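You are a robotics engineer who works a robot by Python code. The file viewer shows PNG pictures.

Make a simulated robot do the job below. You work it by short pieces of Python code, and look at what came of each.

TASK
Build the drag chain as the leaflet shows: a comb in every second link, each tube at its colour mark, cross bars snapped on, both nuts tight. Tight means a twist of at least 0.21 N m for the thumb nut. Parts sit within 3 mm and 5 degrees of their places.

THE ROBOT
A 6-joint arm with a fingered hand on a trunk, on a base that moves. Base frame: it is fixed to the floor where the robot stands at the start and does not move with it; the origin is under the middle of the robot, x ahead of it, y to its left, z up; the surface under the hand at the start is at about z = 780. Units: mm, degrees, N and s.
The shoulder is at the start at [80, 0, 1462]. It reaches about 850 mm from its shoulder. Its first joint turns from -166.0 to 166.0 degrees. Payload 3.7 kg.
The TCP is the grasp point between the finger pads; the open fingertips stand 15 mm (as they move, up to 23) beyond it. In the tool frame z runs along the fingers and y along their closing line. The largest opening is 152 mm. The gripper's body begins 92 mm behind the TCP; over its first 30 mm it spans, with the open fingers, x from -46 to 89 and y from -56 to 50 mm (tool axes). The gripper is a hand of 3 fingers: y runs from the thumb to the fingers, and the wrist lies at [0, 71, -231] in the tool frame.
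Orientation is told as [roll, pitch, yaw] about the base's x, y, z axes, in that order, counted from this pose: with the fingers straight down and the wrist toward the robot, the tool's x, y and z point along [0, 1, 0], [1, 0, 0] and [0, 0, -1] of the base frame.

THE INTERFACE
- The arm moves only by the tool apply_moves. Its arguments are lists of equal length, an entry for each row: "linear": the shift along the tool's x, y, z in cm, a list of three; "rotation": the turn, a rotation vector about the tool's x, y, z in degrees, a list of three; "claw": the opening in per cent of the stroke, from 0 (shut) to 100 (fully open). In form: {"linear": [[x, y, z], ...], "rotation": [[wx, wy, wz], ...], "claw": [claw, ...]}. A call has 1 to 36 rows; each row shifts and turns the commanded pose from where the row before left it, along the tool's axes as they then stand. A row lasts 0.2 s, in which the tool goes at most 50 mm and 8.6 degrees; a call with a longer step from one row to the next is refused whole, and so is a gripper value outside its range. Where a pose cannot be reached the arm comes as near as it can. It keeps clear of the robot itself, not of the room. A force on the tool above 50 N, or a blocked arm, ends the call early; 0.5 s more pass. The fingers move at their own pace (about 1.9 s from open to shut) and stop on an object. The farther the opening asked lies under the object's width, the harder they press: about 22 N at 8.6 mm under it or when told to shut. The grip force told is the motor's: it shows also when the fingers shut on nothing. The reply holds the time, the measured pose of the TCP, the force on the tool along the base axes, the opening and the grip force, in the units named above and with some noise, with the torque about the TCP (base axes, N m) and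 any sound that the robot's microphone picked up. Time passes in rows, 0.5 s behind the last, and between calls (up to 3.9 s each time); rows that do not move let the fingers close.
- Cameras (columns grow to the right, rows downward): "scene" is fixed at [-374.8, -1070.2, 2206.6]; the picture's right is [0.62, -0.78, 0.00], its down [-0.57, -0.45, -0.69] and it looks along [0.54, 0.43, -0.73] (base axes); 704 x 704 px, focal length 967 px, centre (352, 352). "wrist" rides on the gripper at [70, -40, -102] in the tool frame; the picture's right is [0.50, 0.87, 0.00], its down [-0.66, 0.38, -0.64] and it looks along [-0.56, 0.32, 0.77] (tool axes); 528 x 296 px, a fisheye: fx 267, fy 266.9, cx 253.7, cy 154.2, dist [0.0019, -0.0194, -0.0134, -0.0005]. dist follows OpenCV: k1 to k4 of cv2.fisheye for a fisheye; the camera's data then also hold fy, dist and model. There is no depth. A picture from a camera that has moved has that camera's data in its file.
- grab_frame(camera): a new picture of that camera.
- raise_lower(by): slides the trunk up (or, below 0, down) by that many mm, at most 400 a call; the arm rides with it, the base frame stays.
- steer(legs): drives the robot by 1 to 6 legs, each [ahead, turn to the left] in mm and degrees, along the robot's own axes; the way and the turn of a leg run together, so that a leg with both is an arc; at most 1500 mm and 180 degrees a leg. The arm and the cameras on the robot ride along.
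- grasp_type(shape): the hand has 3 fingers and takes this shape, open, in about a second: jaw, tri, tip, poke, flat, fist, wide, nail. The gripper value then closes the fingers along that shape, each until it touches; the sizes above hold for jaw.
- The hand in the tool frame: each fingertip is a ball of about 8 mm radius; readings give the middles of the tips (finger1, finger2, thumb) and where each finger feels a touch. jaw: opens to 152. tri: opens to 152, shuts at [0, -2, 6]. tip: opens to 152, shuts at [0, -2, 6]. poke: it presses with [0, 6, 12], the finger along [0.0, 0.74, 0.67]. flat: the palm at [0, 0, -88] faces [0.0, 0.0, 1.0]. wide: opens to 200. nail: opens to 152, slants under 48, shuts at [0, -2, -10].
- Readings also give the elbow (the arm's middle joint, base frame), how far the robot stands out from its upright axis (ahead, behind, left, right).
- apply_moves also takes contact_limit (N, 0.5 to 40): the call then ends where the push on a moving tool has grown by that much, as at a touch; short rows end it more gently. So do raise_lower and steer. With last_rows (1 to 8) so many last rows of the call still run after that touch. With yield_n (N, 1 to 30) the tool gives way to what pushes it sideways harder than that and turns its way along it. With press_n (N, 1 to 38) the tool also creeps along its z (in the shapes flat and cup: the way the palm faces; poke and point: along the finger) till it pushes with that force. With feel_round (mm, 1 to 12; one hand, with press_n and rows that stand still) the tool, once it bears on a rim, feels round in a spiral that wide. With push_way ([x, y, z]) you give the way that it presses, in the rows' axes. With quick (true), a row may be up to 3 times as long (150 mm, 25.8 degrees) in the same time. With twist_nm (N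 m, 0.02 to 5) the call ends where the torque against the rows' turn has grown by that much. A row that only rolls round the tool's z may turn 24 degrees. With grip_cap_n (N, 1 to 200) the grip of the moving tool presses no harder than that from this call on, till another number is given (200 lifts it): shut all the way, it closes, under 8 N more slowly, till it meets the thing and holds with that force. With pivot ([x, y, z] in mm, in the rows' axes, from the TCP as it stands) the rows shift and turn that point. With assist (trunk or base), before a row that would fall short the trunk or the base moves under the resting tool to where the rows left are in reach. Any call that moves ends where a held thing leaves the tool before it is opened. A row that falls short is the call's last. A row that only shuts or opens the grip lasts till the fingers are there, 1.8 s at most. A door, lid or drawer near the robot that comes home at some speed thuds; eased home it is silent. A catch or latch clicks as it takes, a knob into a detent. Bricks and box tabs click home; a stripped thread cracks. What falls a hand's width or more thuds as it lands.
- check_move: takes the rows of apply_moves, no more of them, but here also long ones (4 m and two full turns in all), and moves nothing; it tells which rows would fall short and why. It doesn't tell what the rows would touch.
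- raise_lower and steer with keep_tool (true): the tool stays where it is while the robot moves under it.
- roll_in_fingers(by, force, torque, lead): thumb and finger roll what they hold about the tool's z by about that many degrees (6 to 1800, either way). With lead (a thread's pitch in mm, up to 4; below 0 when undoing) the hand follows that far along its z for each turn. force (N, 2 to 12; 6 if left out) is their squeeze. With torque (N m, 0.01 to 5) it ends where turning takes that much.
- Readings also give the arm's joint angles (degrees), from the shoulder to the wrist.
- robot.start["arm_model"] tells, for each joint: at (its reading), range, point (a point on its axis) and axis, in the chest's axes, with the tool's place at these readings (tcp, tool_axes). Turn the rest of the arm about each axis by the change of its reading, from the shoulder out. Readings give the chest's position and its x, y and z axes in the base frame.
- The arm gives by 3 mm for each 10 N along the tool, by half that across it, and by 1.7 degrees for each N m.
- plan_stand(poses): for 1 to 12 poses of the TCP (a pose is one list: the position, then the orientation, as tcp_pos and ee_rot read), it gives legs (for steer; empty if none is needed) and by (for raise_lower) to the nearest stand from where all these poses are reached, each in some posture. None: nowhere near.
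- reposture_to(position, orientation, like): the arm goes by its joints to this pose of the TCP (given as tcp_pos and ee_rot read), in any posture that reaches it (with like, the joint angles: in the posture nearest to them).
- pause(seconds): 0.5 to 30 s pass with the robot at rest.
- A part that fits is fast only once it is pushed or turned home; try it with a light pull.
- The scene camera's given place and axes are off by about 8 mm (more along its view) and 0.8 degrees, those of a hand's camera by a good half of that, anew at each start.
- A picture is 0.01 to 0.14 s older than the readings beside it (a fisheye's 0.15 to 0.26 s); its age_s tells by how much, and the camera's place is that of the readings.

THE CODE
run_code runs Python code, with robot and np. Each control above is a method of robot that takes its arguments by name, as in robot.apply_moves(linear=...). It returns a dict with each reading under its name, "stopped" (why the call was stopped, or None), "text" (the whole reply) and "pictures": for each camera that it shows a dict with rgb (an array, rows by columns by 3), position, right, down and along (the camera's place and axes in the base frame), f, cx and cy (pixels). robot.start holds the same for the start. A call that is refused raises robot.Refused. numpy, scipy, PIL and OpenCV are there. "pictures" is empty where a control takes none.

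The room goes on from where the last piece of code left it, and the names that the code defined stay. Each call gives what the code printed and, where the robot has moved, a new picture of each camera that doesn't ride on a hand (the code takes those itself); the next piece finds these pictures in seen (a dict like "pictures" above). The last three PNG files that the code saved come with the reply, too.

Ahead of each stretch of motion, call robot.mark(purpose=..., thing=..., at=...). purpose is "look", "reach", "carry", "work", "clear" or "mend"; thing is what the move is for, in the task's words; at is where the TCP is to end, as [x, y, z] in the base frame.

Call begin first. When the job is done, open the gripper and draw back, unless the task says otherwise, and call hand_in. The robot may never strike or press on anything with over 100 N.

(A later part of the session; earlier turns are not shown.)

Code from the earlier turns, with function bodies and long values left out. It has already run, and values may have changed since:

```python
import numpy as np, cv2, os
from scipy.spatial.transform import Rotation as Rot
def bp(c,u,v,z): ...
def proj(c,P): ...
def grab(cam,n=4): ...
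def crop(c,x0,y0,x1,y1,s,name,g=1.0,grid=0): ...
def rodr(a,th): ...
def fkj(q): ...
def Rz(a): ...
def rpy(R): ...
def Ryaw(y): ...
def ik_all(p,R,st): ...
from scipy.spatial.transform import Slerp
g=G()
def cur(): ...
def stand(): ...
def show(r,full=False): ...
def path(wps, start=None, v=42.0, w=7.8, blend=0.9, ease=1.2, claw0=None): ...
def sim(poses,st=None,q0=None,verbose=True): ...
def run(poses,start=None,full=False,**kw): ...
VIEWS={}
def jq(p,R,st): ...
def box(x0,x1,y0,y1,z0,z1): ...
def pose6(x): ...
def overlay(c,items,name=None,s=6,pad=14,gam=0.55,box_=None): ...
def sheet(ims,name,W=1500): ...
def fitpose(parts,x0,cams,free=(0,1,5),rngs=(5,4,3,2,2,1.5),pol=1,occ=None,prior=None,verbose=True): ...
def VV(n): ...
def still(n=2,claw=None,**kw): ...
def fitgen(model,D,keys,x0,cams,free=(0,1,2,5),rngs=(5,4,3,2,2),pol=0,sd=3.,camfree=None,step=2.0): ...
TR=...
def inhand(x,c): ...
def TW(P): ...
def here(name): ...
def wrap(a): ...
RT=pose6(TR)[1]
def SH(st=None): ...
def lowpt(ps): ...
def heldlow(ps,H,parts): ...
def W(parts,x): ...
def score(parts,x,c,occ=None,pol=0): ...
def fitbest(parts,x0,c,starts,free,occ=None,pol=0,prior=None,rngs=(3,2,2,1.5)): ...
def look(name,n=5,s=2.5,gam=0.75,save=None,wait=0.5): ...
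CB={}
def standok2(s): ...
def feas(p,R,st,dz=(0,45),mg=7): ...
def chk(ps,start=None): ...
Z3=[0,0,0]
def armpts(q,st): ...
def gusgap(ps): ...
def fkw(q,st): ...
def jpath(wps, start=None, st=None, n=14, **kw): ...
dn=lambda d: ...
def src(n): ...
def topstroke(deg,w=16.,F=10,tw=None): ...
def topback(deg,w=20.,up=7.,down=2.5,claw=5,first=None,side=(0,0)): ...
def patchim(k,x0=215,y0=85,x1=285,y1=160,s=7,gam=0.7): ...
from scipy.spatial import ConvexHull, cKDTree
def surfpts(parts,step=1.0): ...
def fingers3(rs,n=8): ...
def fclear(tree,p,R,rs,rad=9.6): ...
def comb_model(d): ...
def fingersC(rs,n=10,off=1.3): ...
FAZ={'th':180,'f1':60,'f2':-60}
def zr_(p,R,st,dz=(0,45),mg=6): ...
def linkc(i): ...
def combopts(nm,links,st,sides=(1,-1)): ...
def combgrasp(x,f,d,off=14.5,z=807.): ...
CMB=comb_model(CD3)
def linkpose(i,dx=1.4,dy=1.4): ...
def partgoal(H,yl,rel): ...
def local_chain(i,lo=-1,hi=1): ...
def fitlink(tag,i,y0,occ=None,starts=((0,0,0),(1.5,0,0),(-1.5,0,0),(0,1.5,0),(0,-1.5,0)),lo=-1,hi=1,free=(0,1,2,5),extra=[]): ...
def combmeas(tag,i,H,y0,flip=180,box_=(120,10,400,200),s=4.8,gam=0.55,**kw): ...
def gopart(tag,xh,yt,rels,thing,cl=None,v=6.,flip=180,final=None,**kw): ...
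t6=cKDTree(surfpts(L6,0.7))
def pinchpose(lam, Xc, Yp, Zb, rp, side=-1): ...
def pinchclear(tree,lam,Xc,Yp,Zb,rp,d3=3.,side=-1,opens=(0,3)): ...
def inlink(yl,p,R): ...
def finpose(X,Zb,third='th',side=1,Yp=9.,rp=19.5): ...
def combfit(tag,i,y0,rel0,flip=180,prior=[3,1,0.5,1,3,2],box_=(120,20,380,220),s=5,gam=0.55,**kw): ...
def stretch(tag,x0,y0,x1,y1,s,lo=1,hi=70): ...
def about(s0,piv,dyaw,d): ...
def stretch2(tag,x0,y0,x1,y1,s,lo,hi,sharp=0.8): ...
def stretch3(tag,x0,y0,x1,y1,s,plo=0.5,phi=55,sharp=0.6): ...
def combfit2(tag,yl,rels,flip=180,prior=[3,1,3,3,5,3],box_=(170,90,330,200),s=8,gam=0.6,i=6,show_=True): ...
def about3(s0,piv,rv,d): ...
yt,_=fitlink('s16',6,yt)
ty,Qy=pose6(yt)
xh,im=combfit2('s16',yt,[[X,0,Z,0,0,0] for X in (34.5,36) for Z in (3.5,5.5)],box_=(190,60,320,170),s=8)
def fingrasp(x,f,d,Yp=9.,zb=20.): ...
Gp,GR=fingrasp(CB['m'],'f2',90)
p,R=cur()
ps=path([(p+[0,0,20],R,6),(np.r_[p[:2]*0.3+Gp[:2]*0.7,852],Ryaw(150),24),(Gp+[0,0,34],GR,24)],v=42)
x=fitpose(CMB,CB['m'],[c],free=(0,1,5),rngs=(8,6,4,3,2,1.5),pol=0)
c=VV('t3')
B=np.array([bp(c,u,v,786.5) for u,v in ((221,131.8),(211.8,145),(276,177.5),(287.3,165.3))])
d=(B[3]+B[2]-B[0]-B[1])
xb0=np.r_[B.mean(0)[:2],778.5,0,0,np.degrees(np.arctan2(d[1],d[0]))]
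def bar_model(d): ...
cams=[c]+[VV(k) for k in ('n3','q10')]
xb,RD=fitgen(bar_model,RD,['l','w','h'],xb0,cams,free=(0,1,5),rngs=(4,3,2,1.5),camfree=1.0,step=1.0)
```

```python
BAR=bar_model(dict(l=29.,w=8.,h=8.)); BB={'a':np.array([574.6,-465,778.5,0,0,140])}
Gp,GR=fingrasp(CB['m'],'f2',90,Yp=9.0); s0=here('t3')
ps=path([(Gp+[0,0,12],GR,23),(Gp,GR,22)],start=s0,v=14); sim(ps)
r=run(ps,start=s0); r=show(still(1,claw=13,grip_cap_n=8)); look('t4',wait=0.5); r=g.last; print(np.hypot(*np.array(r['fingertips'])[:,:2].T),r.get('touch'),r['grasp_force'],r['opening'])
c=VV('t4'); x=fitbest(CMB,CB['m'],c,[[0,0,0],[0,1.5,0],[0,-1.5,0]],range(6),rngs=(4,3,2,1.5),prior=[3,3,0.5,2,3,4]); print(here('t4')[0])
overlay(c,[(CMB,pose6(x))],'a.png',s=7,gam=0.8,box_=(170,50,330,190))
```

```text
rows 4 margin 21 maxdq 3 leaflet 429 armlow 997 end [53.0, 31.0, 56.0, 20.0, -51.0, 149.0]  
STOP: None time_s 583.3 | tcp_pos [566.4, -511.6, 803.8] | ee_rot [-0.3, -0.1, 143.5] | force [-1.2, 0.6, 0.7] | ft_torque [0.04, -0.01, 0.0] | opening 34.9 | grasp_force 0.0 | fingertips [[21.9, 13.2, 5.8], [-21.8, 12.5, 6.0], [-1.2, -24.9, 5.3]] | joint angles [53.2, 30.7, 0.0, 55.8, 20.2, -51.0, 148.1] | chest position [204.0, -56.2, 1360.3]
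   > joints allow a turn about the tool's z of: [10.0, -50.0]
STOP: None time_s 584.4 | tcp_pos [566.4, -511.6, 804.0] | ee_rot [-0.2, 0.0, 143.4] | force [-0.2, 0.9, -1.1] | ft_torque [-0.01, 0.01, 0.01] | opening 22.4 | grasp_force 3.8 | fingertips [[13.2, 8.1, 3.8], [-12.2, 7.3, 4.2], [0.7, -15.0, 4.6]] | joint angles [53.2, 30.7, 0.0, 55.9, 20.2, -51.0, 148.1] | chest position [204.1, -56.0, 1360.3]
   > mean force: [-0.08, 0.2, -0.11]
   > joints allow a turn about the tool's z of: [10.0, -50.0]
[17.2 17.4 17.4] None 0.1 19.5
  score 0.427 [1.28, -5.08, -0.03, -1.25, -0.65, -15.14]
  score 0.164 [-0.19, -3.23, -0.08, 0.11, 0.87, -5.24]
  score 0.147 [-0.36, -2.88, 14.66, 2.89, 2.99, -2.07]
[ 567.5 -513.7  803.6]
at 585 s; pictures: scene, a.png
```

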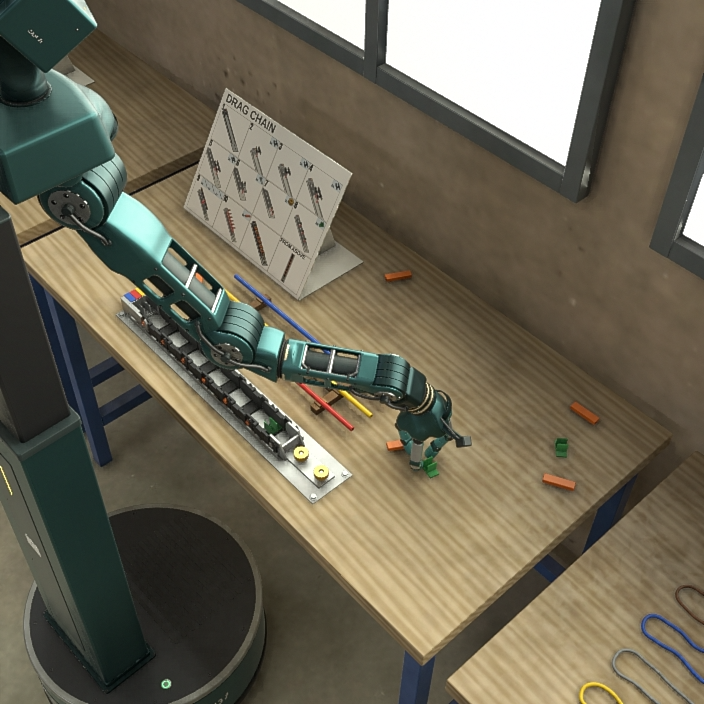

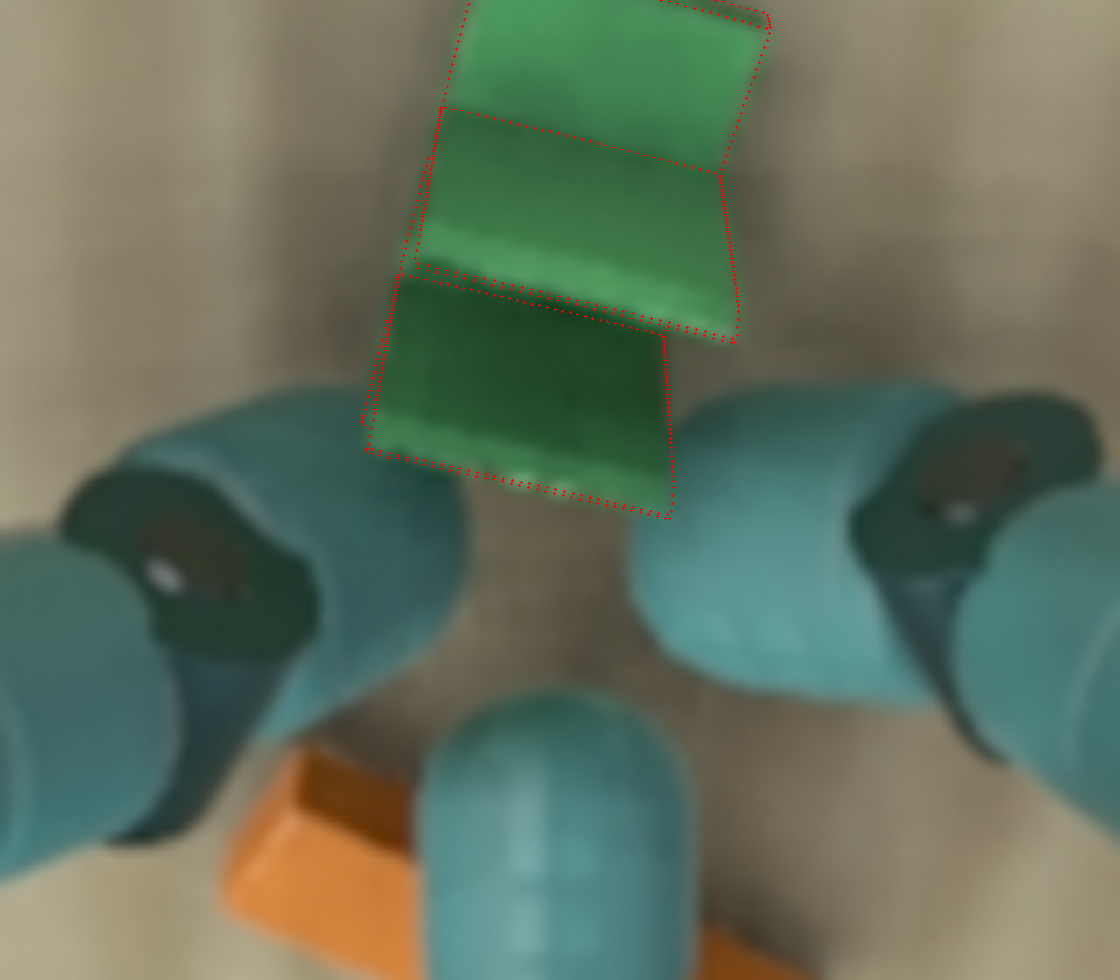

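```python
x=fitpose(CMB,np.r_[x[:2],778.5,0,0,x[5]],[VV('t4')],free=(0,1,5),rngs=(2,1.5),pol=0); CB['m']=x.copy()
def nestpose(ctr,az,f,lam,rp=17.5):
    # ctr: middle of the two pinching balls; az: azimuth of the free finger f; lam: lean that raises it
    d=Rz(az)[:,0]; R=rodr(np.array([d[1],-d[0],0]),np.radians(lam))@Ryaw(az-FAZ[f]); a=np.radians({'f1':30,'f2':150,'th':270}[f])
    return np.array(ctr,float)-R@np.array([-(rp+1.3)/2*np.cos(a),-(rp+1.3)/2*np.sin(a),6]),R
def r3(f,rp,rt): return [rt if k==f else rp for k in ('f1','f2','th')]
# nest radius against the comb
tc=cKDTree(surfpts(CMB[1:],0.4))
for lam in (24,27,30):
    for rp in (16,17,18,19):
        p,R=nestpose([0,0,22.5],90,'f1',lam,rp); print(lam,rp,[round(tc.query(p+F@R.T)[0].min()-9.3,1) for F in fingersC(r3('f1',rp,rp-3),20)],end=' | ')
    print()
for lam in (20,24,27,30,34):
    out=[]
    for Zb in (26.8,28,29,30):
        cl=[]
        for rp,rt in ((17,14),(17,17),(21,21)):
            p,R=nestpose([35,0,Zb],90,'f1',lam,17); cl.append([t6.query(p+F@R.T)[0].min()-9.3 for F in fingersC(r3('f1',rp,rt))])
        out.append((Zb,np.round(np.array(cl).min(1),1).tolist(),int(np.array(cl)[0].argmin())))
    print(lam,out)
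st=stand()
for f in FAZ:
    for d in (90,-90):
        p,R=nestpose(np.r_[x[:2],801],x[5]+d,f,27); print('pick',f,d,zr_(p,R,st),jq(p,R,st))
    for i in (2,4):
        for d in (90,-90):
            p,R=nestpose(linkc(i)+[0,0,28],TR[5]+d,f,27); print('   link',i,f,d,zr_(p,R,st),jq(p,R,st))
```

```text
fit [564.94, -537.32, 778.5, 0.0, 0.0, -22.19] n 256 med 0.39 in 0.77
24 16 [np.float64(6.3), np.float64(-1.7), np.float64(-1.7)] | 24 17 [np.float64(7.8), np.float64(-1.1), np.float64(-1.1)] | 24 18 [np.float64(9.3), np.float64(-0.4), np.float64(-0.4)] | 24 19 [np.float64(10.8), np.float64(0.3), np.float64(0.3)] | 
27 16 [np.float64(6.3), np.float64(-1.8), np.float64(-1.8)] | 27 17 [np.float64(7.8), np.float64(-1.1), np.float64(-1.1)] | 27 18 [np.float64(9.3), np.float64(-0.5), np.float64(-0.5)] | 27 19 [np.float64(10.8), np.float64(0.3), np.float64(0.3)] | 
30 16 [np.float64(6.4), np.float64(-1.8), np.float64(-1.8)] | 30 17 [np.float64(7.9), np.float64(-1.2), np.float64(-1.2)] | 30 18 [np.float64(9.4), np.float64(-0.5), np.float64(-0.5)] | 30 19 [np.float64(10.9), np.float64(0.2), np.float64(0.2)] | 
20 [(26.8, [-4.7, -3.7, -2.3], 0), (28, [-3.5, -2.5, -1.1], 0), (29, [-2.5, -1.5, -0.1], 0), (30, [-1.5, -0.5, 0.9], 0)]
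24 [(26.8, [-3.1, -1.9, -0.4], 0), (28, [-1.9, -0.7, 0.2], 0), (29, [-0.9, 0.3, 0.9], 0), (30, [0.0, 1.1, 1.5], 0)]
27 [(26.8, [-2.0, -0.6, -1.5], 0), (28, [-0.8, 0.6, -0.7], 0), (29, [0.2, 1.3, -0.1], 0), (30, [1.1, 1.8, 0.6], 0)]
30 [(26.8, [-0.9, -0.9, -2.6], 0), (28, [0.0, 0.0, -1.7], 2), (29, [0.7, 0.7, -1.0], 2), (30, [1.4, 1.4, -0.3], 2)]
34 [(26.8, [-2.3, -2.3, -4.0], 2), (28, [-1.4, -1.4, -3.1], 2), (29, [-0.6, -0.6, -2.3], 2), (30, [0.1, 0.1, -1.6], 2)]
pick th 90 None None
pick th -90 (1238, 1358) ([35, 39, 29, -75, -63, -76], 27)
   link 2 th 90 (1298, 1478) ([-75, -30, 116, -67, -76, -92], 31)
   link 2 th -90 None ([-17, 13, 75, 35, -150, 39], -34)
   link 4 th 90 None ([39, -44, 120, 70, -37, 98], 22)
   link 4 th -90 None ([5, 10, 80, -8, -156, -9], -41)
pick f1 90 None None
pick f1 -90 (1238, 1418) ([49, 30, 57, 18, -58, 101], 55)
   link 2 f1 90 (1338, 1478) ([-23, -28, 125, 29, -80, 75], 21)
   link 2 f1 -90 (1478, 1478) ([-33, 3, 99, -30, -122, -105], -7)
   link 4 f1 90 (1438, 1478) ([36, -25, 124, 32, -113, 27], 2)
   link 4 f1 -90 (1418, 1478) ([-7, -6, 109, -35, -109, -130], 5)
pick f2 90 None None
pick f2 -90 None None
   link 2 f2 90 None ([-54, -14, 116, -27, -126, -8], -11)
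   link 2 f2 -90 (1358, 1478) ([-11, -6, 109, 34, -97, 147], 17)
   link 4 f2 90 (1378, 1478) ([-16, -29, 126, -34, -102, -40], 12)
   link 4 f2 -90 (1438, 1478) ([20, -4, 107, 34, -114, 122], 0)
at 585 s; pictures: none, as the robot has not moved
```

```python
LAM=28; x=CB['m']; Gp,GR=nestpose(np.r_[x[:2],778.5+22.8],x[5]-90,'f1',LAM); p,R=cur()
ps=path([(p+[0,3,14],R,18),(p+[0,0,30],Ryaw(150),22),(Gp+[0,0,30],GR,23)],v=30); sim(ps); print(lowpt(ps[2:]))
tcm=cKDTree(surfpts(W(CMB,x),0.7)); print([round(tcm.query(p_+np.vstack(fingersC([8+0.76*c_]*3))@R_.T)[0].min()-9.3,1) for p_,R_,c_ in ps])
robot.mark(purpose='mend',thing='comb',at=Gp.round(1).tolist())
r=run(ps,grip_cap_n=200); look('t5'); c=VV('t5')
x=fitpose(CMB,x,[c],free=(0,1,5),rngs=(6,4,3,2,1.5),pol=0); xz=fitpose(CMB,x,[c],free=(0,1,2,5),rngs=(2,1.5),pol=0)
overlay(c,[(CMB,pose6(x))],'a.png',s=4,gam=0.8,box_=(100,20,400,230)); print(here('t5')[0])
```

```text
rows 9 margin 24 maxdq 6 leaflet 419 armlow 998 end [49.0, 28.0, 66.0, 16.0, -64.0, 104.0]  
818.0957500109658
[np.float64(4.6), np.float64(15.7), np.float64(19.8), np.float64(19.8), np.float64(19.8), np.float64(19.8), np.float64(19.6), np.float64(19.4), np.float64(20.0)]
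STOP: None time_s 587.2 | tcp_pos [563.7, -543.6, 841.0] | ee_rot [24.8, -13.9, -175.2] | force [0.1, 0.1, 0.6] | ft_torque [-0.02, 0.0, 0.04] | opening 33.9 | grasp_force 0.2 | fingertips [[22.9, 12.6, 6.6], [-21.3, 12.4, 6.8], [0.0, -25.0, 5.1]] | joint angles [48.8, 28.9, 0.0, 64.9, 16.0, -63.6, 103.6] | chest position [204.0, -55.9, 1360.3]
   > joints allow a turn about the tool's z of: [50.0, -70.0]
fit [563.21, -538.11, 778.5, 0.0, 0.0, -22.32] n 120 med 0.38 in 0.72
fit [562.87, -538.09, 777.8, 0.0, 0.0, -22.3] n 125 med 0.41 in 0.74
[ 563.3 -545.6  841.1]
at 588 s; pictures: scene, a.png
```

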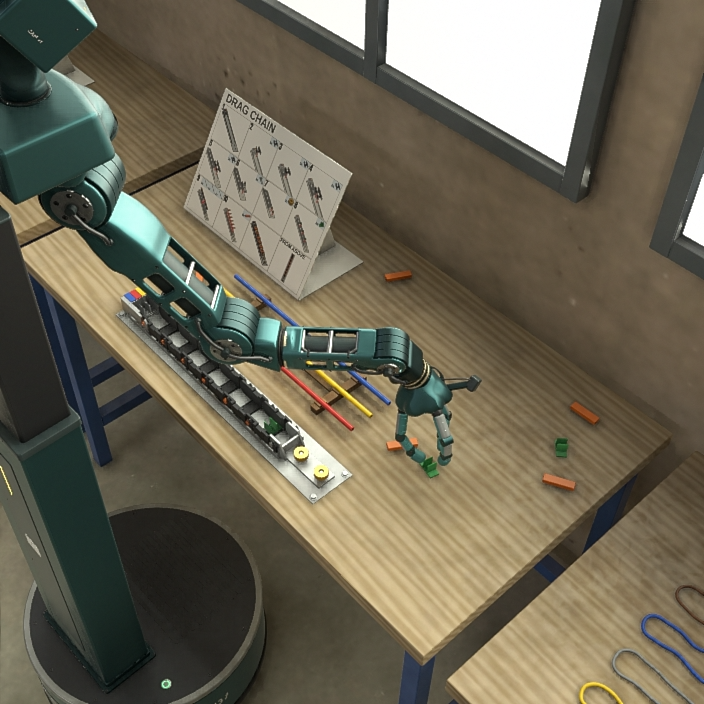

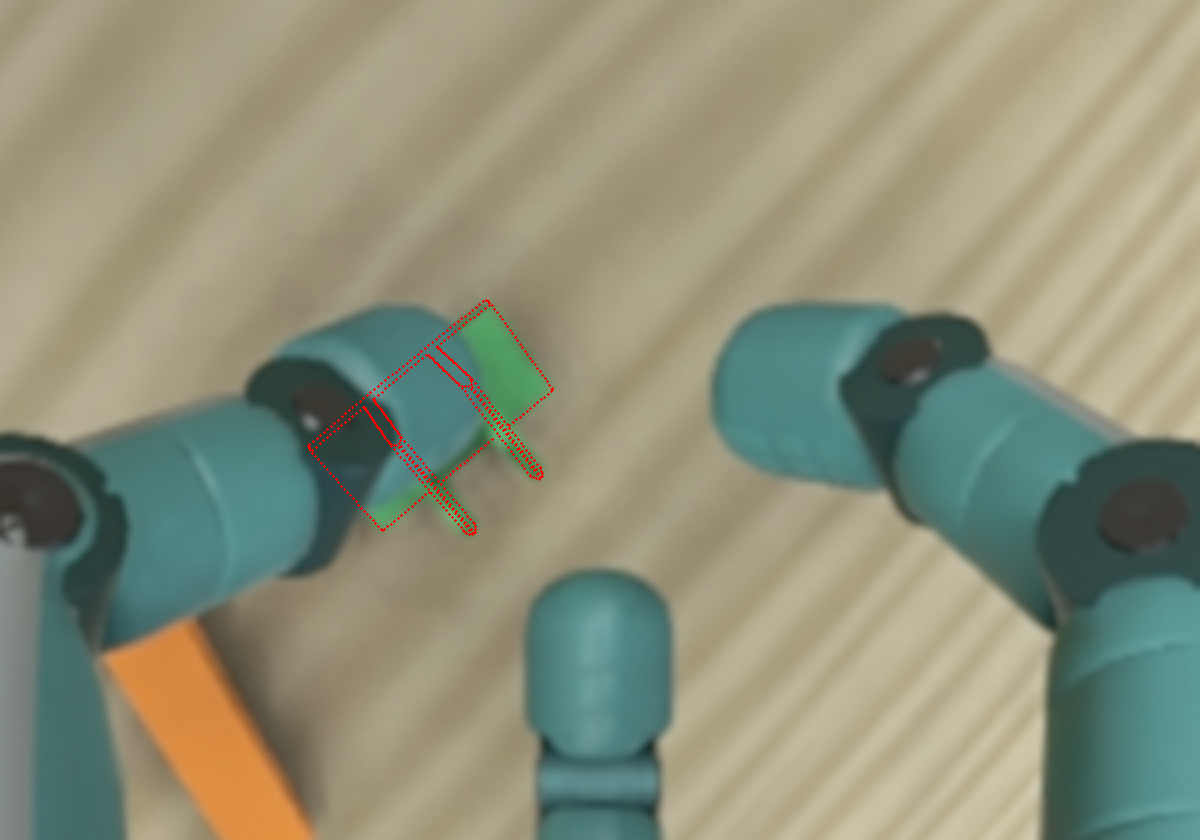

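```python
x[:2]=[563.4,-538.0]; CB['m']=x.copy(); Gp,GR=nestpose(np.r_[x[:2],778.5+22.6],x[5]-90,'f1',LAM); s0=here('t5')
ps=path([(Gp+[0,0,10],GR,22),(Gp,GR,21)],start=s0,v=13); sim(ps)
r=run(ps,start=s0); r=show(still(1,claw=8,grip_cap_n=5)); look('t6',wait=0.5); r=g.last; print(np.hypot(*np.array(r['fingertips'])[:,:2].T),r.get('touch'),r['grasp_force'],r['opening'])
c=VV('t6'); x=fitbest(CMB,CB['m'],c,[[0,0,0],[0,1.5,0],[0,-1.5,0],[1.5,0,0],[-1.5,0,0]],range(6),rngs=(4,3,2,1.5),prior=[3,3,0.5,2,3,4]); print(here('t6')[0],Gp)
overlay(c,[(CMB,pose6(x))],'a.png',s=7,gam=0.8,box_=(170,70,330,200))
```

```text
rows 4 margin 52 maxdq 3 leaflet 417 armlow 992 end [49.0, 29.0, 58.0, 17.0, -57.0, 101.0]  
STOP: None time_s 588.9 | tcp_pos [560.6, -541.8, 811.0] | ee_rot [24.7, -13.7, -175.3] | force [0.4, 0.7, -1.2] | ft_torque [0.03, 0.0, -0.03] | opening 33.2 | grasp_force 0.0 | fingertips [[22.9, 12.6, 6.6], [-20.9, 11.9, 5.3], [0.4, -24.5, 6.6]] | joint angles [49.0, 29.2, 0.0, 57.7, 17.3, -57.0, 101.4] | chest position [204.1, -56.1, 1360.3]
   > joints allow a turn about the tool's z of: [50.0, -50.0]
STOP: None time_s 590.2 | tcp_pos [560.5, -541.7, 811.1] | ee_rot [24.7, -13.7, -175.3] | force [-0.4, -0.3, 0.0] | ft_torque [-0.01, 0.0, -0.01] | opening 15.8 | grasp_force 4.8 | fingertips [[6.4, 4.5, 3.7], [-13.3, 6.9, 6.2], [-0.2, -16.6, 6.2]] | joint angles [49.0, 29.2, 0.0, 57.7, 17.4, -57.0, 101.4] | chest position [204.1, -56.0, 1360.3]
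   > mean force: [0.13, -0.06, 0.16]
   > touch: [-, [-11.3, 4.2, 5.1], [-1.8, -13.4, 4.9]]
   > joints allow a turn about the tool's z of: [50.0, -50.0]
[ 7.8 15.  16.6] [None, [-11.6, 4.0, 5.7], [-2.0, -14.1, 5.3]] 5.7 15.1
  score 0.455 [-0.41, -2.19, 0.03, -5.53, -0.65, 4.08]
  score 0.449 [-0.41, -2.2, 0.02, -5.57, -0.55, 4.04]
  score 0.449 [-0.4, -2.19, 0.03, -5.56, -0.56, 4.03]
  score 0.431 [-0.38, -1.96, 0.02, -1.5, -0.33, 1.92]
[ 561.5 -542.7  810. ] [ 561.3 -543.1  810.8]
at 591 s; pictures: scene, a.png
```

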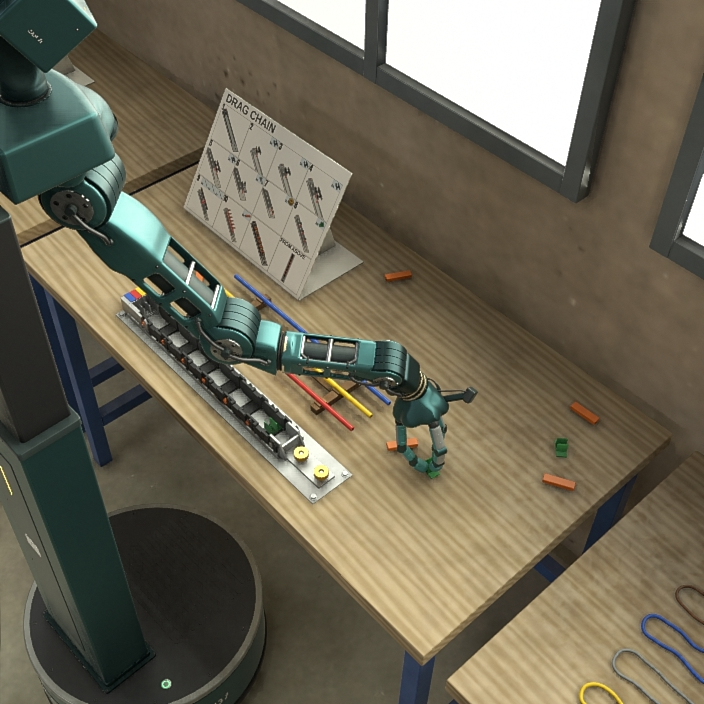

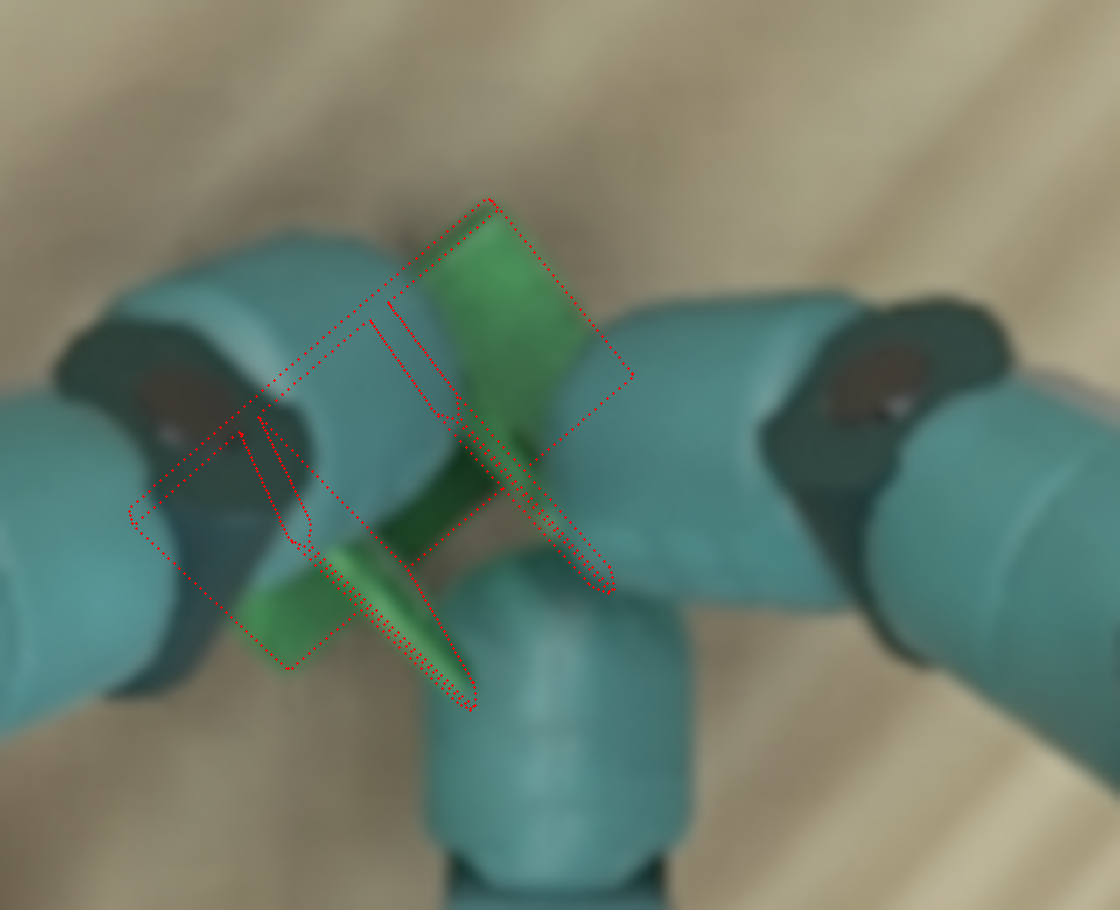

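```python
HC=inhand(x,VIEWS['t6']); y2=linkpose(2,0.5,0.3)
# comb's -Y side (third finger) faces the link's +Y: flip 180
Hp,HR=partgoal(HC,y2,[35,0,43,0,0,180]); print(Hp,rpy(HR),jq(Hp,HR,stand()))
p,R=cur(); st=stand()
def arcR(p0,R0,p1,R1,zs,bulge=0):
    sh=SH(); a=p0[:2]-sh; b=p1[:2]-sh; b0,b1=np.arctan2(a[1],a[0]),np.arctan2(b[1],b[0]); r0,r1=np.linalg.norm(a),np.linalg.norm(b)
    sl=Slerp([0,1],Rot.from_matrix([Rz(-np.degrees(b0))@R0,Rz(-np.degrees(b1))@R1])); n=len(zs); out=[]
    for t,z in zip(np.arange(1,n+1)/(n+1),zs):
        bb=b0+(b1-b0)*t; r_=r0+(r1-r0)*t+bulge*np.sin(np.pi*t); out.append((np.r_[sh+r_*np.array([np.cos(bb),np.sin(bb)]),z],Rz(np.degrees(bb))@sl(t).as_matrix()))
    return out
ps=path([(p+[0,0,30],R)]+arcR(p,R,Hp,HR,[858,865,865,865],bulge=-25)+[(Hp+[0,0,4],HR),(Hp,HR)],v=44); sim(ps); print(heldlow(ps,HC,CMB),lowpt(ps[2:])); chk(ps)
```

```text
[495.8  18.5 856.6] [ 19.4 -12.1 -75.2] ([-24, -24, 133, 28, -91, 88], 14)
rows 17 margin 14 maxdq 10 leaflet 148 armlow 955 end [-24.0, -24.0, 133.0, 28.0, -91.0, 88.0]  
[791, 810, 816, 820, 824, 827, 829, 831, 833, 833, 833, 833, 833, 833, 832, 828, 825] 830.46346429347
would fall short: row 16, 17 (row 16: the arm would meet the robot's body; short by 24.0 mm and 5.0 degrees; no clear posture reaches the last pose from here; it does with the base 100.0 mm ahead and 0.0 to the left; it does with the tool turned by [13.0, 5.0, 5.0] degrees about the base axes; with assist the robot looks for a place from which the rows are in reach)
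fingertips at the last pose, as
at 591 s; pictures: scene
```

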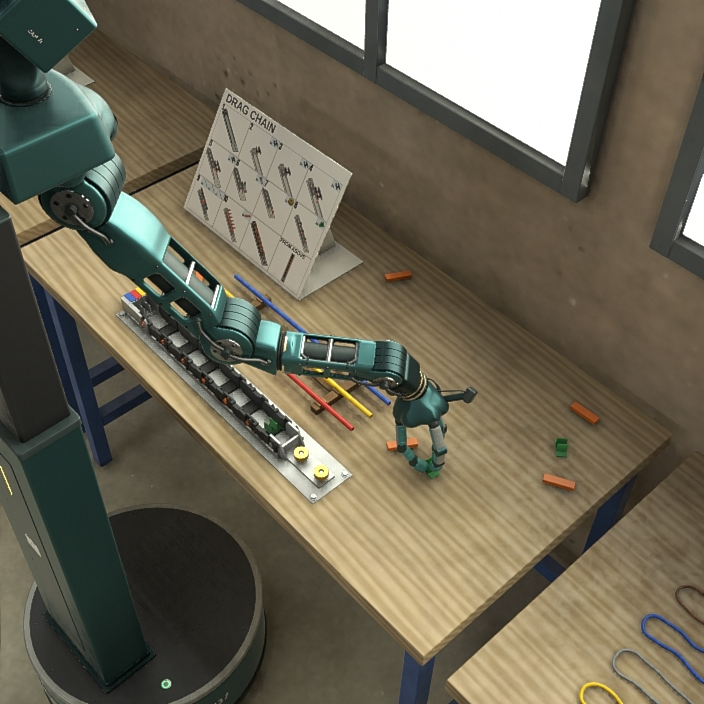

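```python
def colgap(q):
    _p,_R,_J,P=fkj(q); out=1e9
    for e in (P[2],P[3]):
        dx=max(e[0]+48,-230-e[0],0); dy=max(abs(e[1])-118,0); out=min(out,np.hypot(dx,dy))
    return out
def feas2(p,R,st,dz=(0,45)):
    m=feas(p,R,st,dz=dz)
    if m<0: return m
    for d in dz:
        q=ik_all(p+[0,0,d],R,st)[1]
        if colgap(q)<68: return -97
    return m
def zr_(p,R,st,dz=(0,45),mg=6):
    ok=[zc for zc in range(1238,1479,20) if feas2(p,R,st[:3]+(zc,),dz=dz)>=mg]
    return (ok[0],ok[-1]) if ok else None
print([round(colgap(ik_all(a,b,st)[1])) for a,b,_ in ps[-5:]])
# bars from the scene picture and stored views
s=grab('scene',8); VIEWS['Sb']=s; c=VV('Sb')
def scenebars(c):
    from scipy.ndimage import label
    I=c['rgb']; m=(I[...,0]>I[...,2]*2.0)&(I[...,0]>I[...,1]*1.45)&(I[...,1]>I[...,2]*1.3)&(I[...,0]>110); lab,n=label(m); out=[]
    for k in range(1,n+1):
        v,u=np.nonzero(lab==k)
        if len(u)<60: continue
        P=np.array([bp(c,a,b,785) for a,b in zip(u,v)])[:,:2]; mu=P.mean(0); w,E=np.linalg.eigh(np.cov((P-mu).T))
        out.append((mu.round(),round(np.degrees(np.arctan2(E[1,1],E[0,1]))%180),len(u)))
    return out
for b in scenebars(c): print(b)
crop(c,60,180,700,620,2,'a.png',g=0.9)
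```

```text
[82, 64, 46, 33, 29]
(array([ 946., -178.]), 142, 128)
(array([ 860., -694.]), 82, 212)
(array([ 590., -480.]), 162, 62)
(array([ 558., -454.]), 45, 75)
(array([ 686., -739.]), 109, 236)
at 591 s; pictures: a.png
```

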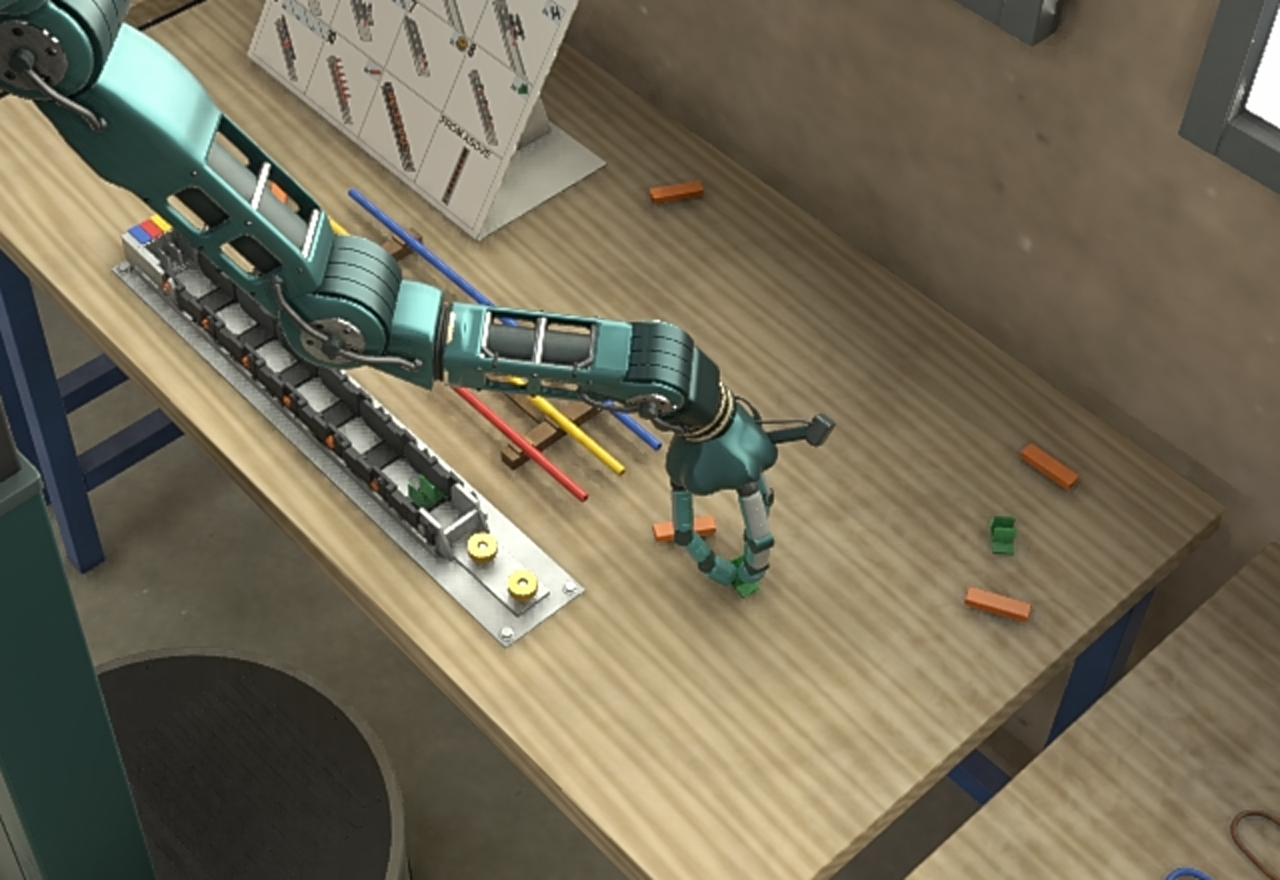

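```python
for k in ('S','S4','S9','S11','Sm4','Sn5'):
    print(k,[(b[0].tolist(),b[1]) for b in scenebars(VV(k))])
BB.update(b=np.array([684,-739,778.5,0,0,109.]),c=np.array([858,-694,778.5,0,0,82.]),d=np.array([944,-179,778.5,0,0,142.]),e=np.array([664,160,778.5,0,0,35.]),g=np.array([654,325,778.5,0,0,20.]))
for nm in BB:
    L=[]
    for k in VIEWS:
        if VIEWS[k].get('model')!='fisheye': continue
        c=VIEWS[k]; P=BB[nm][:3]+[0,0,5]; uv=np.ravel(proj(c,P)); d=np.linalg.norm(P-c['position'])
        if 25<uv[0]<503 and 15<uv[1]<281 and d<330 and (P-c['position'])@np.array(c['along'])>0:
            I=c['rgb'][int(uv[1])-3:int(uv[1])+4,int(uv[0])-3:int(uv[0])+4].reshape(-1,3).mean(0)
            if I[0]>1.5*I[2]+5 and I[0]>1.25*I[1]: L.append((int(d),k))
    print(nm,sorted(L)[:8])
```

```text
S [([663.0, 151.0], 40), ([946.0, -178.0], 143), ([589.0, -71.0], 81), ([567.0, -210.0], 80), ([860.0, -694.0], 82), ([573.0, -467.0], 142), ([686.0, -739.0], 108)]
S4 [([947.0, -178.0], 143), ([860.0, -695.0], 82), ([573.0, -467.0], 141), ([686.0, -739.0], 109)]
S9 [([947.0, -178.0], 142), ([860.0, -695.0], 82), ([573.0, -467.0], 141), ([686.0, -739.0], 109)]
S11 [([946.0, -178.0], 143), ([860.0, -694.0], 81), ([573.0, -468.0], 140), ([686.0, -739.0], 109)]
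Sm4 [([946.0, -178.0], 142), ([860.0, -694.0], 81), ([573.0, -468.0], 141), ([686.0, -739.0], 109)]
Sn5 [([947.0, -178.0], 142), ([860.0, -694.0], 81), ([573.0, -467.0], 142), ([685.0, -739.0], 109)]
a [(173, 't6'), (200, 't5'), (202, 't3'), (236, 'nx2'), (243, 'b2'), (243, 'b3'), (245, 'n8'), (255, 'q6')]
b []
c [(312, 'c2')]
d [(136, 'o4'), (272, 'k10'), (274, 'k11'), (274, 'k9'), (277, 'k7'), (278, 'k8'), (290, 'k3'), (291, 'k12')]
e [(202, 'p1g'), (203, 'p1f'), (204, 'p1d'), (204, 'p1j'), (205, 'p1c'), (207, 'p1e'), (207, 'p1h'), (208, 'p1k')]
g [(310, 'l0'), (310, 'l1')]
at 591 s; pictures: none, as the robot has not moved
```

```python
BB['e']=np.array([662,153,778.5,0,0,40.]); BB['a']=np.array([574,-466,778.5,0,0,140.])
ims=[]
def barfit(c,x0,sp=3,yw=6):
    res=[]
    for dx in (-sp,0,sp):
        for dy in (-sp,0,sp):
            for dw in (-yw,0,yw):
                y=fitpose(BAR,x0+[dx,dy,0,0,0,dw],[c],free=(0,1,5),rngs=(5,3,2),pol=0,verbose=False); res.append((score(BAR,y,c,None,0),y))
    s_,y=max(res,key=lambda a:a[0]); print('  %.2f'%s_,y[[0,1,5]].round(1)); return y
for nm,ks in (('a',['t3','Sn5']),('b',['Sb']),('c',['c2','Sb']),('d',['o5','k10','Sb']),('e',['p1g','l1','S']),('g',['l1','S'])):
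    print(nm); ys=[]
    for k in ks:
        c=VV(k); y=barfit(c,BB[nm],sp=5,yw=8); ys.append(y); im=overlay(c,[(BAR,pose6(y))],s=5,gam=0.8,pad=8); cv2.putText(im,nm+' '+k,(3,14),0,0.5,(0,0,255),1); ims.append(im)
    BB[nm]=ys[0]
sheet(ims,'a.png',W=1300)
```

```text
a
  0.70 [ 574.7 -464.8  140. ]
  0.75 [ 576.1 -465.9  139.8]
b
  0.75 [ 686.1 -738.2  108.3]
c
  0.57 [ 867.  -699.6   83. ]
  0.75 [ 860.  -694.4   82.4]
d
  0.48 [ 940.9 -183.5  143.4]
  0.60 [ 944.6 -175.8  143.8]
  0.69 [ 947.3 -180.1  142.7]
e
  0.68 [667.1 148.5  38.1]
  0.72 [665.1 149.3  38.1]
  0.68 [665.3 154.   38.8]
g
  0.66 [653.2 319.2  26.1]
  0.25 [666.1 297.9  61.6]
at 591 s; pictures: a.png
```

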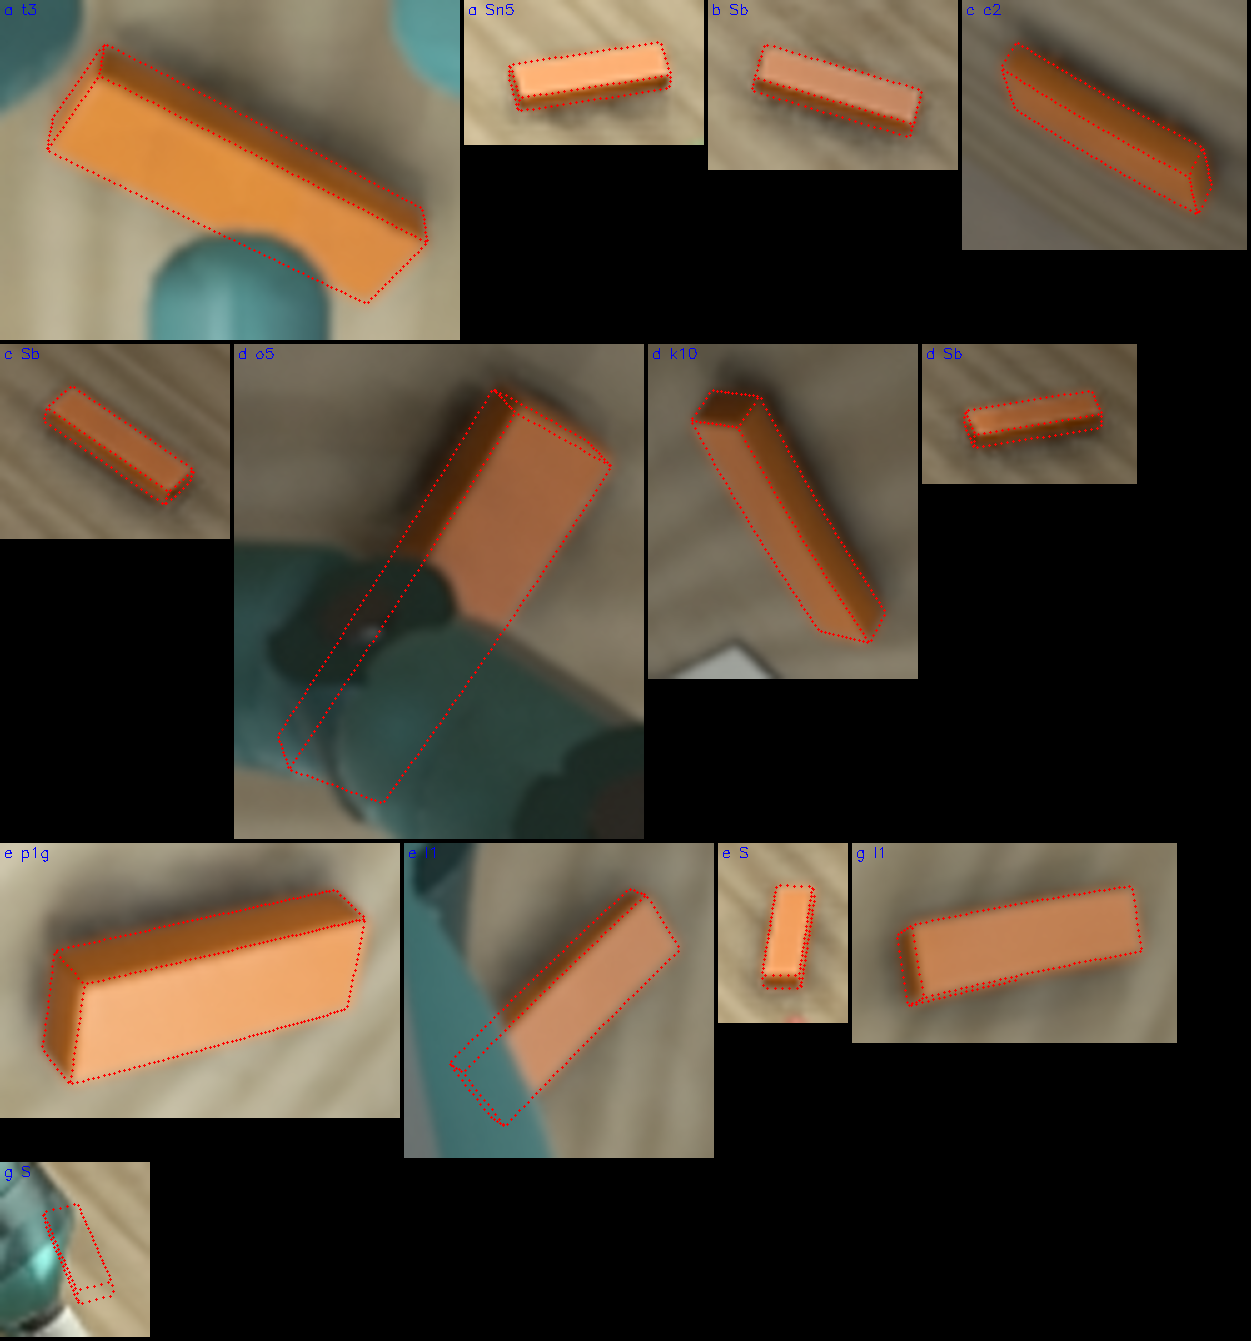

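```python
BB['c']=np.array([861,-695,778.5,0,0,82.5]); BB['d']=np.array([944.6,-178,778.5,0,0,143.5]); BB['e']=np.array([666,149,778.5,0,0,38.1])
CB['f'][2]=778.5
ZS=np.arange(1178,1479,30)
def zset(p,R,st,dz,mg=5):
    ok=np.array([feas2(p,R,st[:3]+(zc,),dz=dz)>=mg and (armpts(ik_all(p,R,st[:3]+(zc,))[1],st[:3]+(zc,))[0][2,2]>905) for zc in ZS])
    if not ok.any(): return ok,0
    return ok,np.sign(ik_all(p,R,st[:3]+(ZS[ok][0],))[1][6])
def bargrasp(x,f,d,off=18.5,z=794.3):
    az=x[5]+d; return np.r_[x[:2]+off*Rz(az)[:2,0],z],Ryaw(az-FAZ[f])
def barplace(i,f,d): return bargrasp(np.r_[linkc(i),0,0,TR[5]+90],f,d,z=829)
TE={'red':([613,99.3],[535,-379]),'yellow':([661.2,91.1],[582,-387.3]),'blue':([708.3,83.3],[629.5,-395.2])}
def tubegrasp(nm,f,d,t=0.61):
    a,b=np.array(TE[nm],float); az=TR[5]+d; return np.r_[a+(b-a)*t,806],Ryaw(az-FAZ[f])
def tubeplace(f,d): return np.r_[TW([244,0,0])[:2],829],rodr(RT[:,1],np.radians(-5))@Ryaw(TR[5]+d-FAZ[f])
def zs_(ok): return '%d-%d'%(ZS[ok][0],ZS[ok][-1]) if ok.any() else '-'
def report(st,bars='abcde',links=(1,2,3,4,5,6),combs=True,tubes=True):
    print('stand',st,'shoulder',SH(st+(0,)).round(),'clear',np.round(standok2(st)))
    if combs:
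        for f in FAZ:
            L=[]
            for i in (2,4):
                for d in (90,-90):
                    ok,sg=zset(*nestpose(linkc(i)+[0,0,28],TR[5]+d,f,25),st,(0,42))
                    if ok.any(): L.append('L%d/%d %s%+d'%(i,d,zs_(ok),sg))
            Pk=[]
            for d in (90,-90):
                ok,sg=zset(*nestpose(np.r_[CB['f'][:2],801],CB['f'][5]+d,f,28),st,(0,32))
                if ok.any(): Pk.append('%d %s%+d'%(d,zs_(ok),sg))
            print(' comb',f,'pick f',Pk,'place',L)
    if tubes:
        for f in FAZ:
            for d in (90,-90):
                ok,sg=zset(*tubeplace(f,d),st,(0,45))
                if ok.any(): print(' tube',f,d,'place',zs_(ok),sg,[(nm,zs_(o),s_) for nm in TE for o,s_ in [zset(*tubegrasp(nm,f,d),st,(0,50))]])
    for nm in bars:
        print(' bar',nm,['%s/%d %s%+d'%(f,d,zs_(ok),sg) for f in FAZ for d in (0,180) for ok,sg in [zset(*bargrasp(BB[nm],f,d),st,(0,40))] if ok.any()])
    for i in links:
        print(' link',i,['%s/%d %s%+d'%(f,d,zs_(ok),sg) for f in FAZ for d in (0,180) for ok,sg in [zset(*barplace(i,f,d),st,(0,25))] if ok.any()])
for st_ in ((321,-300,-30),(296,-373,-30),(300,-330,-22)): report(st_)
```

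```text
stand (321, -300, -30) shoulder [ 390. -340.] clear [17. 97.]
 comb th pick f ['90 1178-1298+1'] place []
 comb f1 pick f ['-90 1178-1298+1'] place ['L2/90 1238-1478+1', 'L4/90 1328-1478+1']
 comb f2 pick f ['90 1178-1418-1'] place ['L2/-90 1238-1448-1']
 tube th 90 place 1418-1478 -1.0 [('red', '1298-1478', np.float64(-1.0)), ('yellow', '1268-1478', np.float64(-1.0)), ('blue', '1268-1478', np.float64(-1.0))]
 tube th -90 place 1478-1478 1.0 [('red', '-', 0), ('yellow', '-', 0), ('blue', '-', 0)]
 tube f1 90 place 1298-1478 1.0 [('red', '1358-1478', np.float64(1.0)), ('yellow', '1388-1478', np.float64(1.0)), ('blue', '1388-1478', np.float64(1.0))]
 tube f2 -90 place 1328-1478 -1.0 [('red', '1328-1478', np.float64(1.0)), ('yellow', '1298-1478', np.float64(1.0)), ('blue', '1268-1478', np.float64(1.0))]
 bar a ['f1/180 1478-1478+1']
 bar b ['th/180 1178-1418-1', 'f1/0 1238-1388-1', 'f1/180 1298-1298+1', 'f2/0 1208-1448+1']
 bar c ['th/180 1178-1208-1', 'f1/180 1178-1208+1']
 bar d ['th/180 1178-1268-1', 'f1/180 1178-1208+1']
 bar e ['th/0 1178-1328-1', 'f1/180 1178-1268-1', 'f2/180 1178-1358+1']
 link 1 ['th/0 1298-1448-1', 'th/180 1358-1448+1', 'f1/0 1208-1478+1', 'f2/180 1208-1478-1']
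 link 2 ['th/0 1358-1478-1', 'th/180 1388-1478+1', 'f1/0 1238-1478+1', 'f1/180 1478-1478-1', 'f2/180 1238-1478-1']
 link 3 ['th/0 1358-1478-1', 'th/180 1418-1478+1', 'f1/0 1268-1478+1', 'f2/180 1268-1478-1']
 link 4 ['th/0 1358-1478-1', 'th/180 1448-1478+1', 'f1/0 1298-1478+1', 'f2/180 1328-1478-1']
 link 5 ['th/0 1358-1478-1', 'th/180 1448-1478+1', 'f1/0 1328-1478+1']
 link 6 ['th/180 1478-1478+1']
stand (296, -373, -30) shoulder [ 365. -413.] clear [30. 24.]
 comb th pick f ['90 1208-1358+1'] place []
 comb f1 pick f ['-90 1178-1178+1'] place ['L2/90 1238-1478+1', 'L4/90 1268-1478+1']
 comb f2 pick f ['90 1208-1448-1'] place ['L2/-90 1208-1448-1', 'L4/-90 1268-1328-1']
 tube th 90 place 1418-1478 -1.0 [('red', '1298-1478', np.float64(-1.0)), ('yellow', '1268-1478', np.float64(-1.0)), ('blue', '1238-1478', np.float64(-1.0))]
 tube th -90 place 1478-1478 1.0 [('red', '-', 0), ('yellow', '-', 0), ('blue', '-', 0)]
 tube f1 90 place 1298-1478 1.0 [('red', '1298-1478', np.float64(1.0)), ('yellow', '1328-1478', np.float64(1.0)), ('blue', '1328-1478', np.float64(1.0))]
 tube f2 -90 place 1268-1478 -1.0 [('red', '-', 0), ('yellow', '1388-1478', np.float64(1.0)), ('blue', '1268-1478', np.float64(1.0))]
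 bar a ['f1/0 1418-1478-1', 'f1/180 1418-1478+1']
 bar b ['th/180 1208-1448-1', 'f1/0 1298-1418-1', 'f1/180 1298-1358+1', 'f2/0 1238-1478+1']
 bar c ['th/180 1178-1238-1', 'f1/180 1178-1268+1', 'f2/0 1328-1358-1']
 bar d []
 bar e ['f2/180 1178-1238+1']
 link 1 ['th/0 1238-1358-1', 'th/180 1268-1328+1', 'f1/0 1178-1418+1', 'f2/180 1178-1448-1']
 link 2 ['th/0 1298-1448-1', 'th/180 1358-1448+1', 'f1/0 1208-1478+1', 'f2/180 1208-1478-1']
 link 3 ['th/0 1328-1478-1', 'th/180 1388-1478+1', 'f1/0 1238-1478+1', 'f2/180 1238-1478-1']
 link 4 ['th/0 1358-1478-1', 'th/180 1418-1478+1', 'f1/0 1268-1478+1', 'f2/180 1268-1478-1']
 link 5 ['th/0 1358-1478-1', 'th/180 1448-1478+1', 'f1/0 1268-1478+1', 'f2/180 1298-1478-1']
 link 6 ['th/0 1358-1478-1', 'th/180 1478-1478+1', 'f1/0 1328-1478+1']
stand (300, -330, -22) shoulder [ 374. -360.] clear [50. 67.]
 comb th pick f ['90 1178-1298+1'] place ['L4/90 1448-1448-1']
 comb f1 pick f ['-90 1178-1238+1'] place ['L2/90 1238-1478+1', 'L4/90 1298-1478+1']
 comb f2 pick f ['90 1208-1418-1'] place ['L2/-90 1238-1418-1', 'L4/-90 1268-1268-1']
 tube th 90 place 1418-1478 -1.0 [('red', '1298-1478', np.float64(-1.0)), ('yellow', '1268-1478', np.float64(-1.0)), ('blue', '1268-1478', np.float64(-1.0))]
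 tube th -90 place 1478-1478 1.0 [('red', '-', 0), ('yellow', '-', 0), ('blue', '-', 0)]
 tube f1 90 place 1298-1478 1.0 [('red', '1358-1478', np.float64(1.0)), ('yellow', '1358-1478', np.float64(1.0)), ('blue', '1358-1478', np.float64(1.0))]
 tube f2 -90 place 1298-1478 -1.0 [('red', '1388-1478', np.float64(1.0)), ('yellow', '1268-1478', np.float64(1.0)), ('blue', '1268-1478', np.float64(1.0))]
 bar a ['f1/0 1448-1478-1', 'f1/180 1448-1478+1']
 bar b ['th/180 1208-1418-1', 'f1/0 1268-1388-1', 'f1/180 1298-1298+1', 'f2/0 1208-1448+1']
 bar c ['th/180 1178-1208-1', 'f1/180 1178-1208+1']
 bar d ['th/180 1178-1208-1']
 bar e ['th/0 1178-1268-1', 'f1/180 1178-1208-1', 'f2/180 1178-1328+1']
 link 1 ['th/0 1298-1448-1', 'th/180 1328-1418+1', 'f1/0 1208-1478+1', 'f2/180 1208-1478-1']
 link 2 ['th/0 1328-1478-1', 'th/180 1388-1478+1', 'f1/0 1238-1478+1', 'f2/180 1238-1478-1']
 link 3 ['th/0 1358-1478-1', 'th/180 1418-1478+1', 'f1/0 1268-1478+1', 'f2/180 1268-1478-1']
 link 4 ['th/0 1358-1478-1', 'th/180 1448-1478+1', 'f1/0 1268-1478+1', 'f2/180 1298-1478-1']
 link 5 ['th/0 1358-1478-1', 'th/180 1478-1478+1', 'f1/0 1328-1478+1', 'f2/180 1358-1478-1']
 link 6 ['th/0 1358-1478-1']
at 591 s; pictures: none, as the robot has not moved
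```

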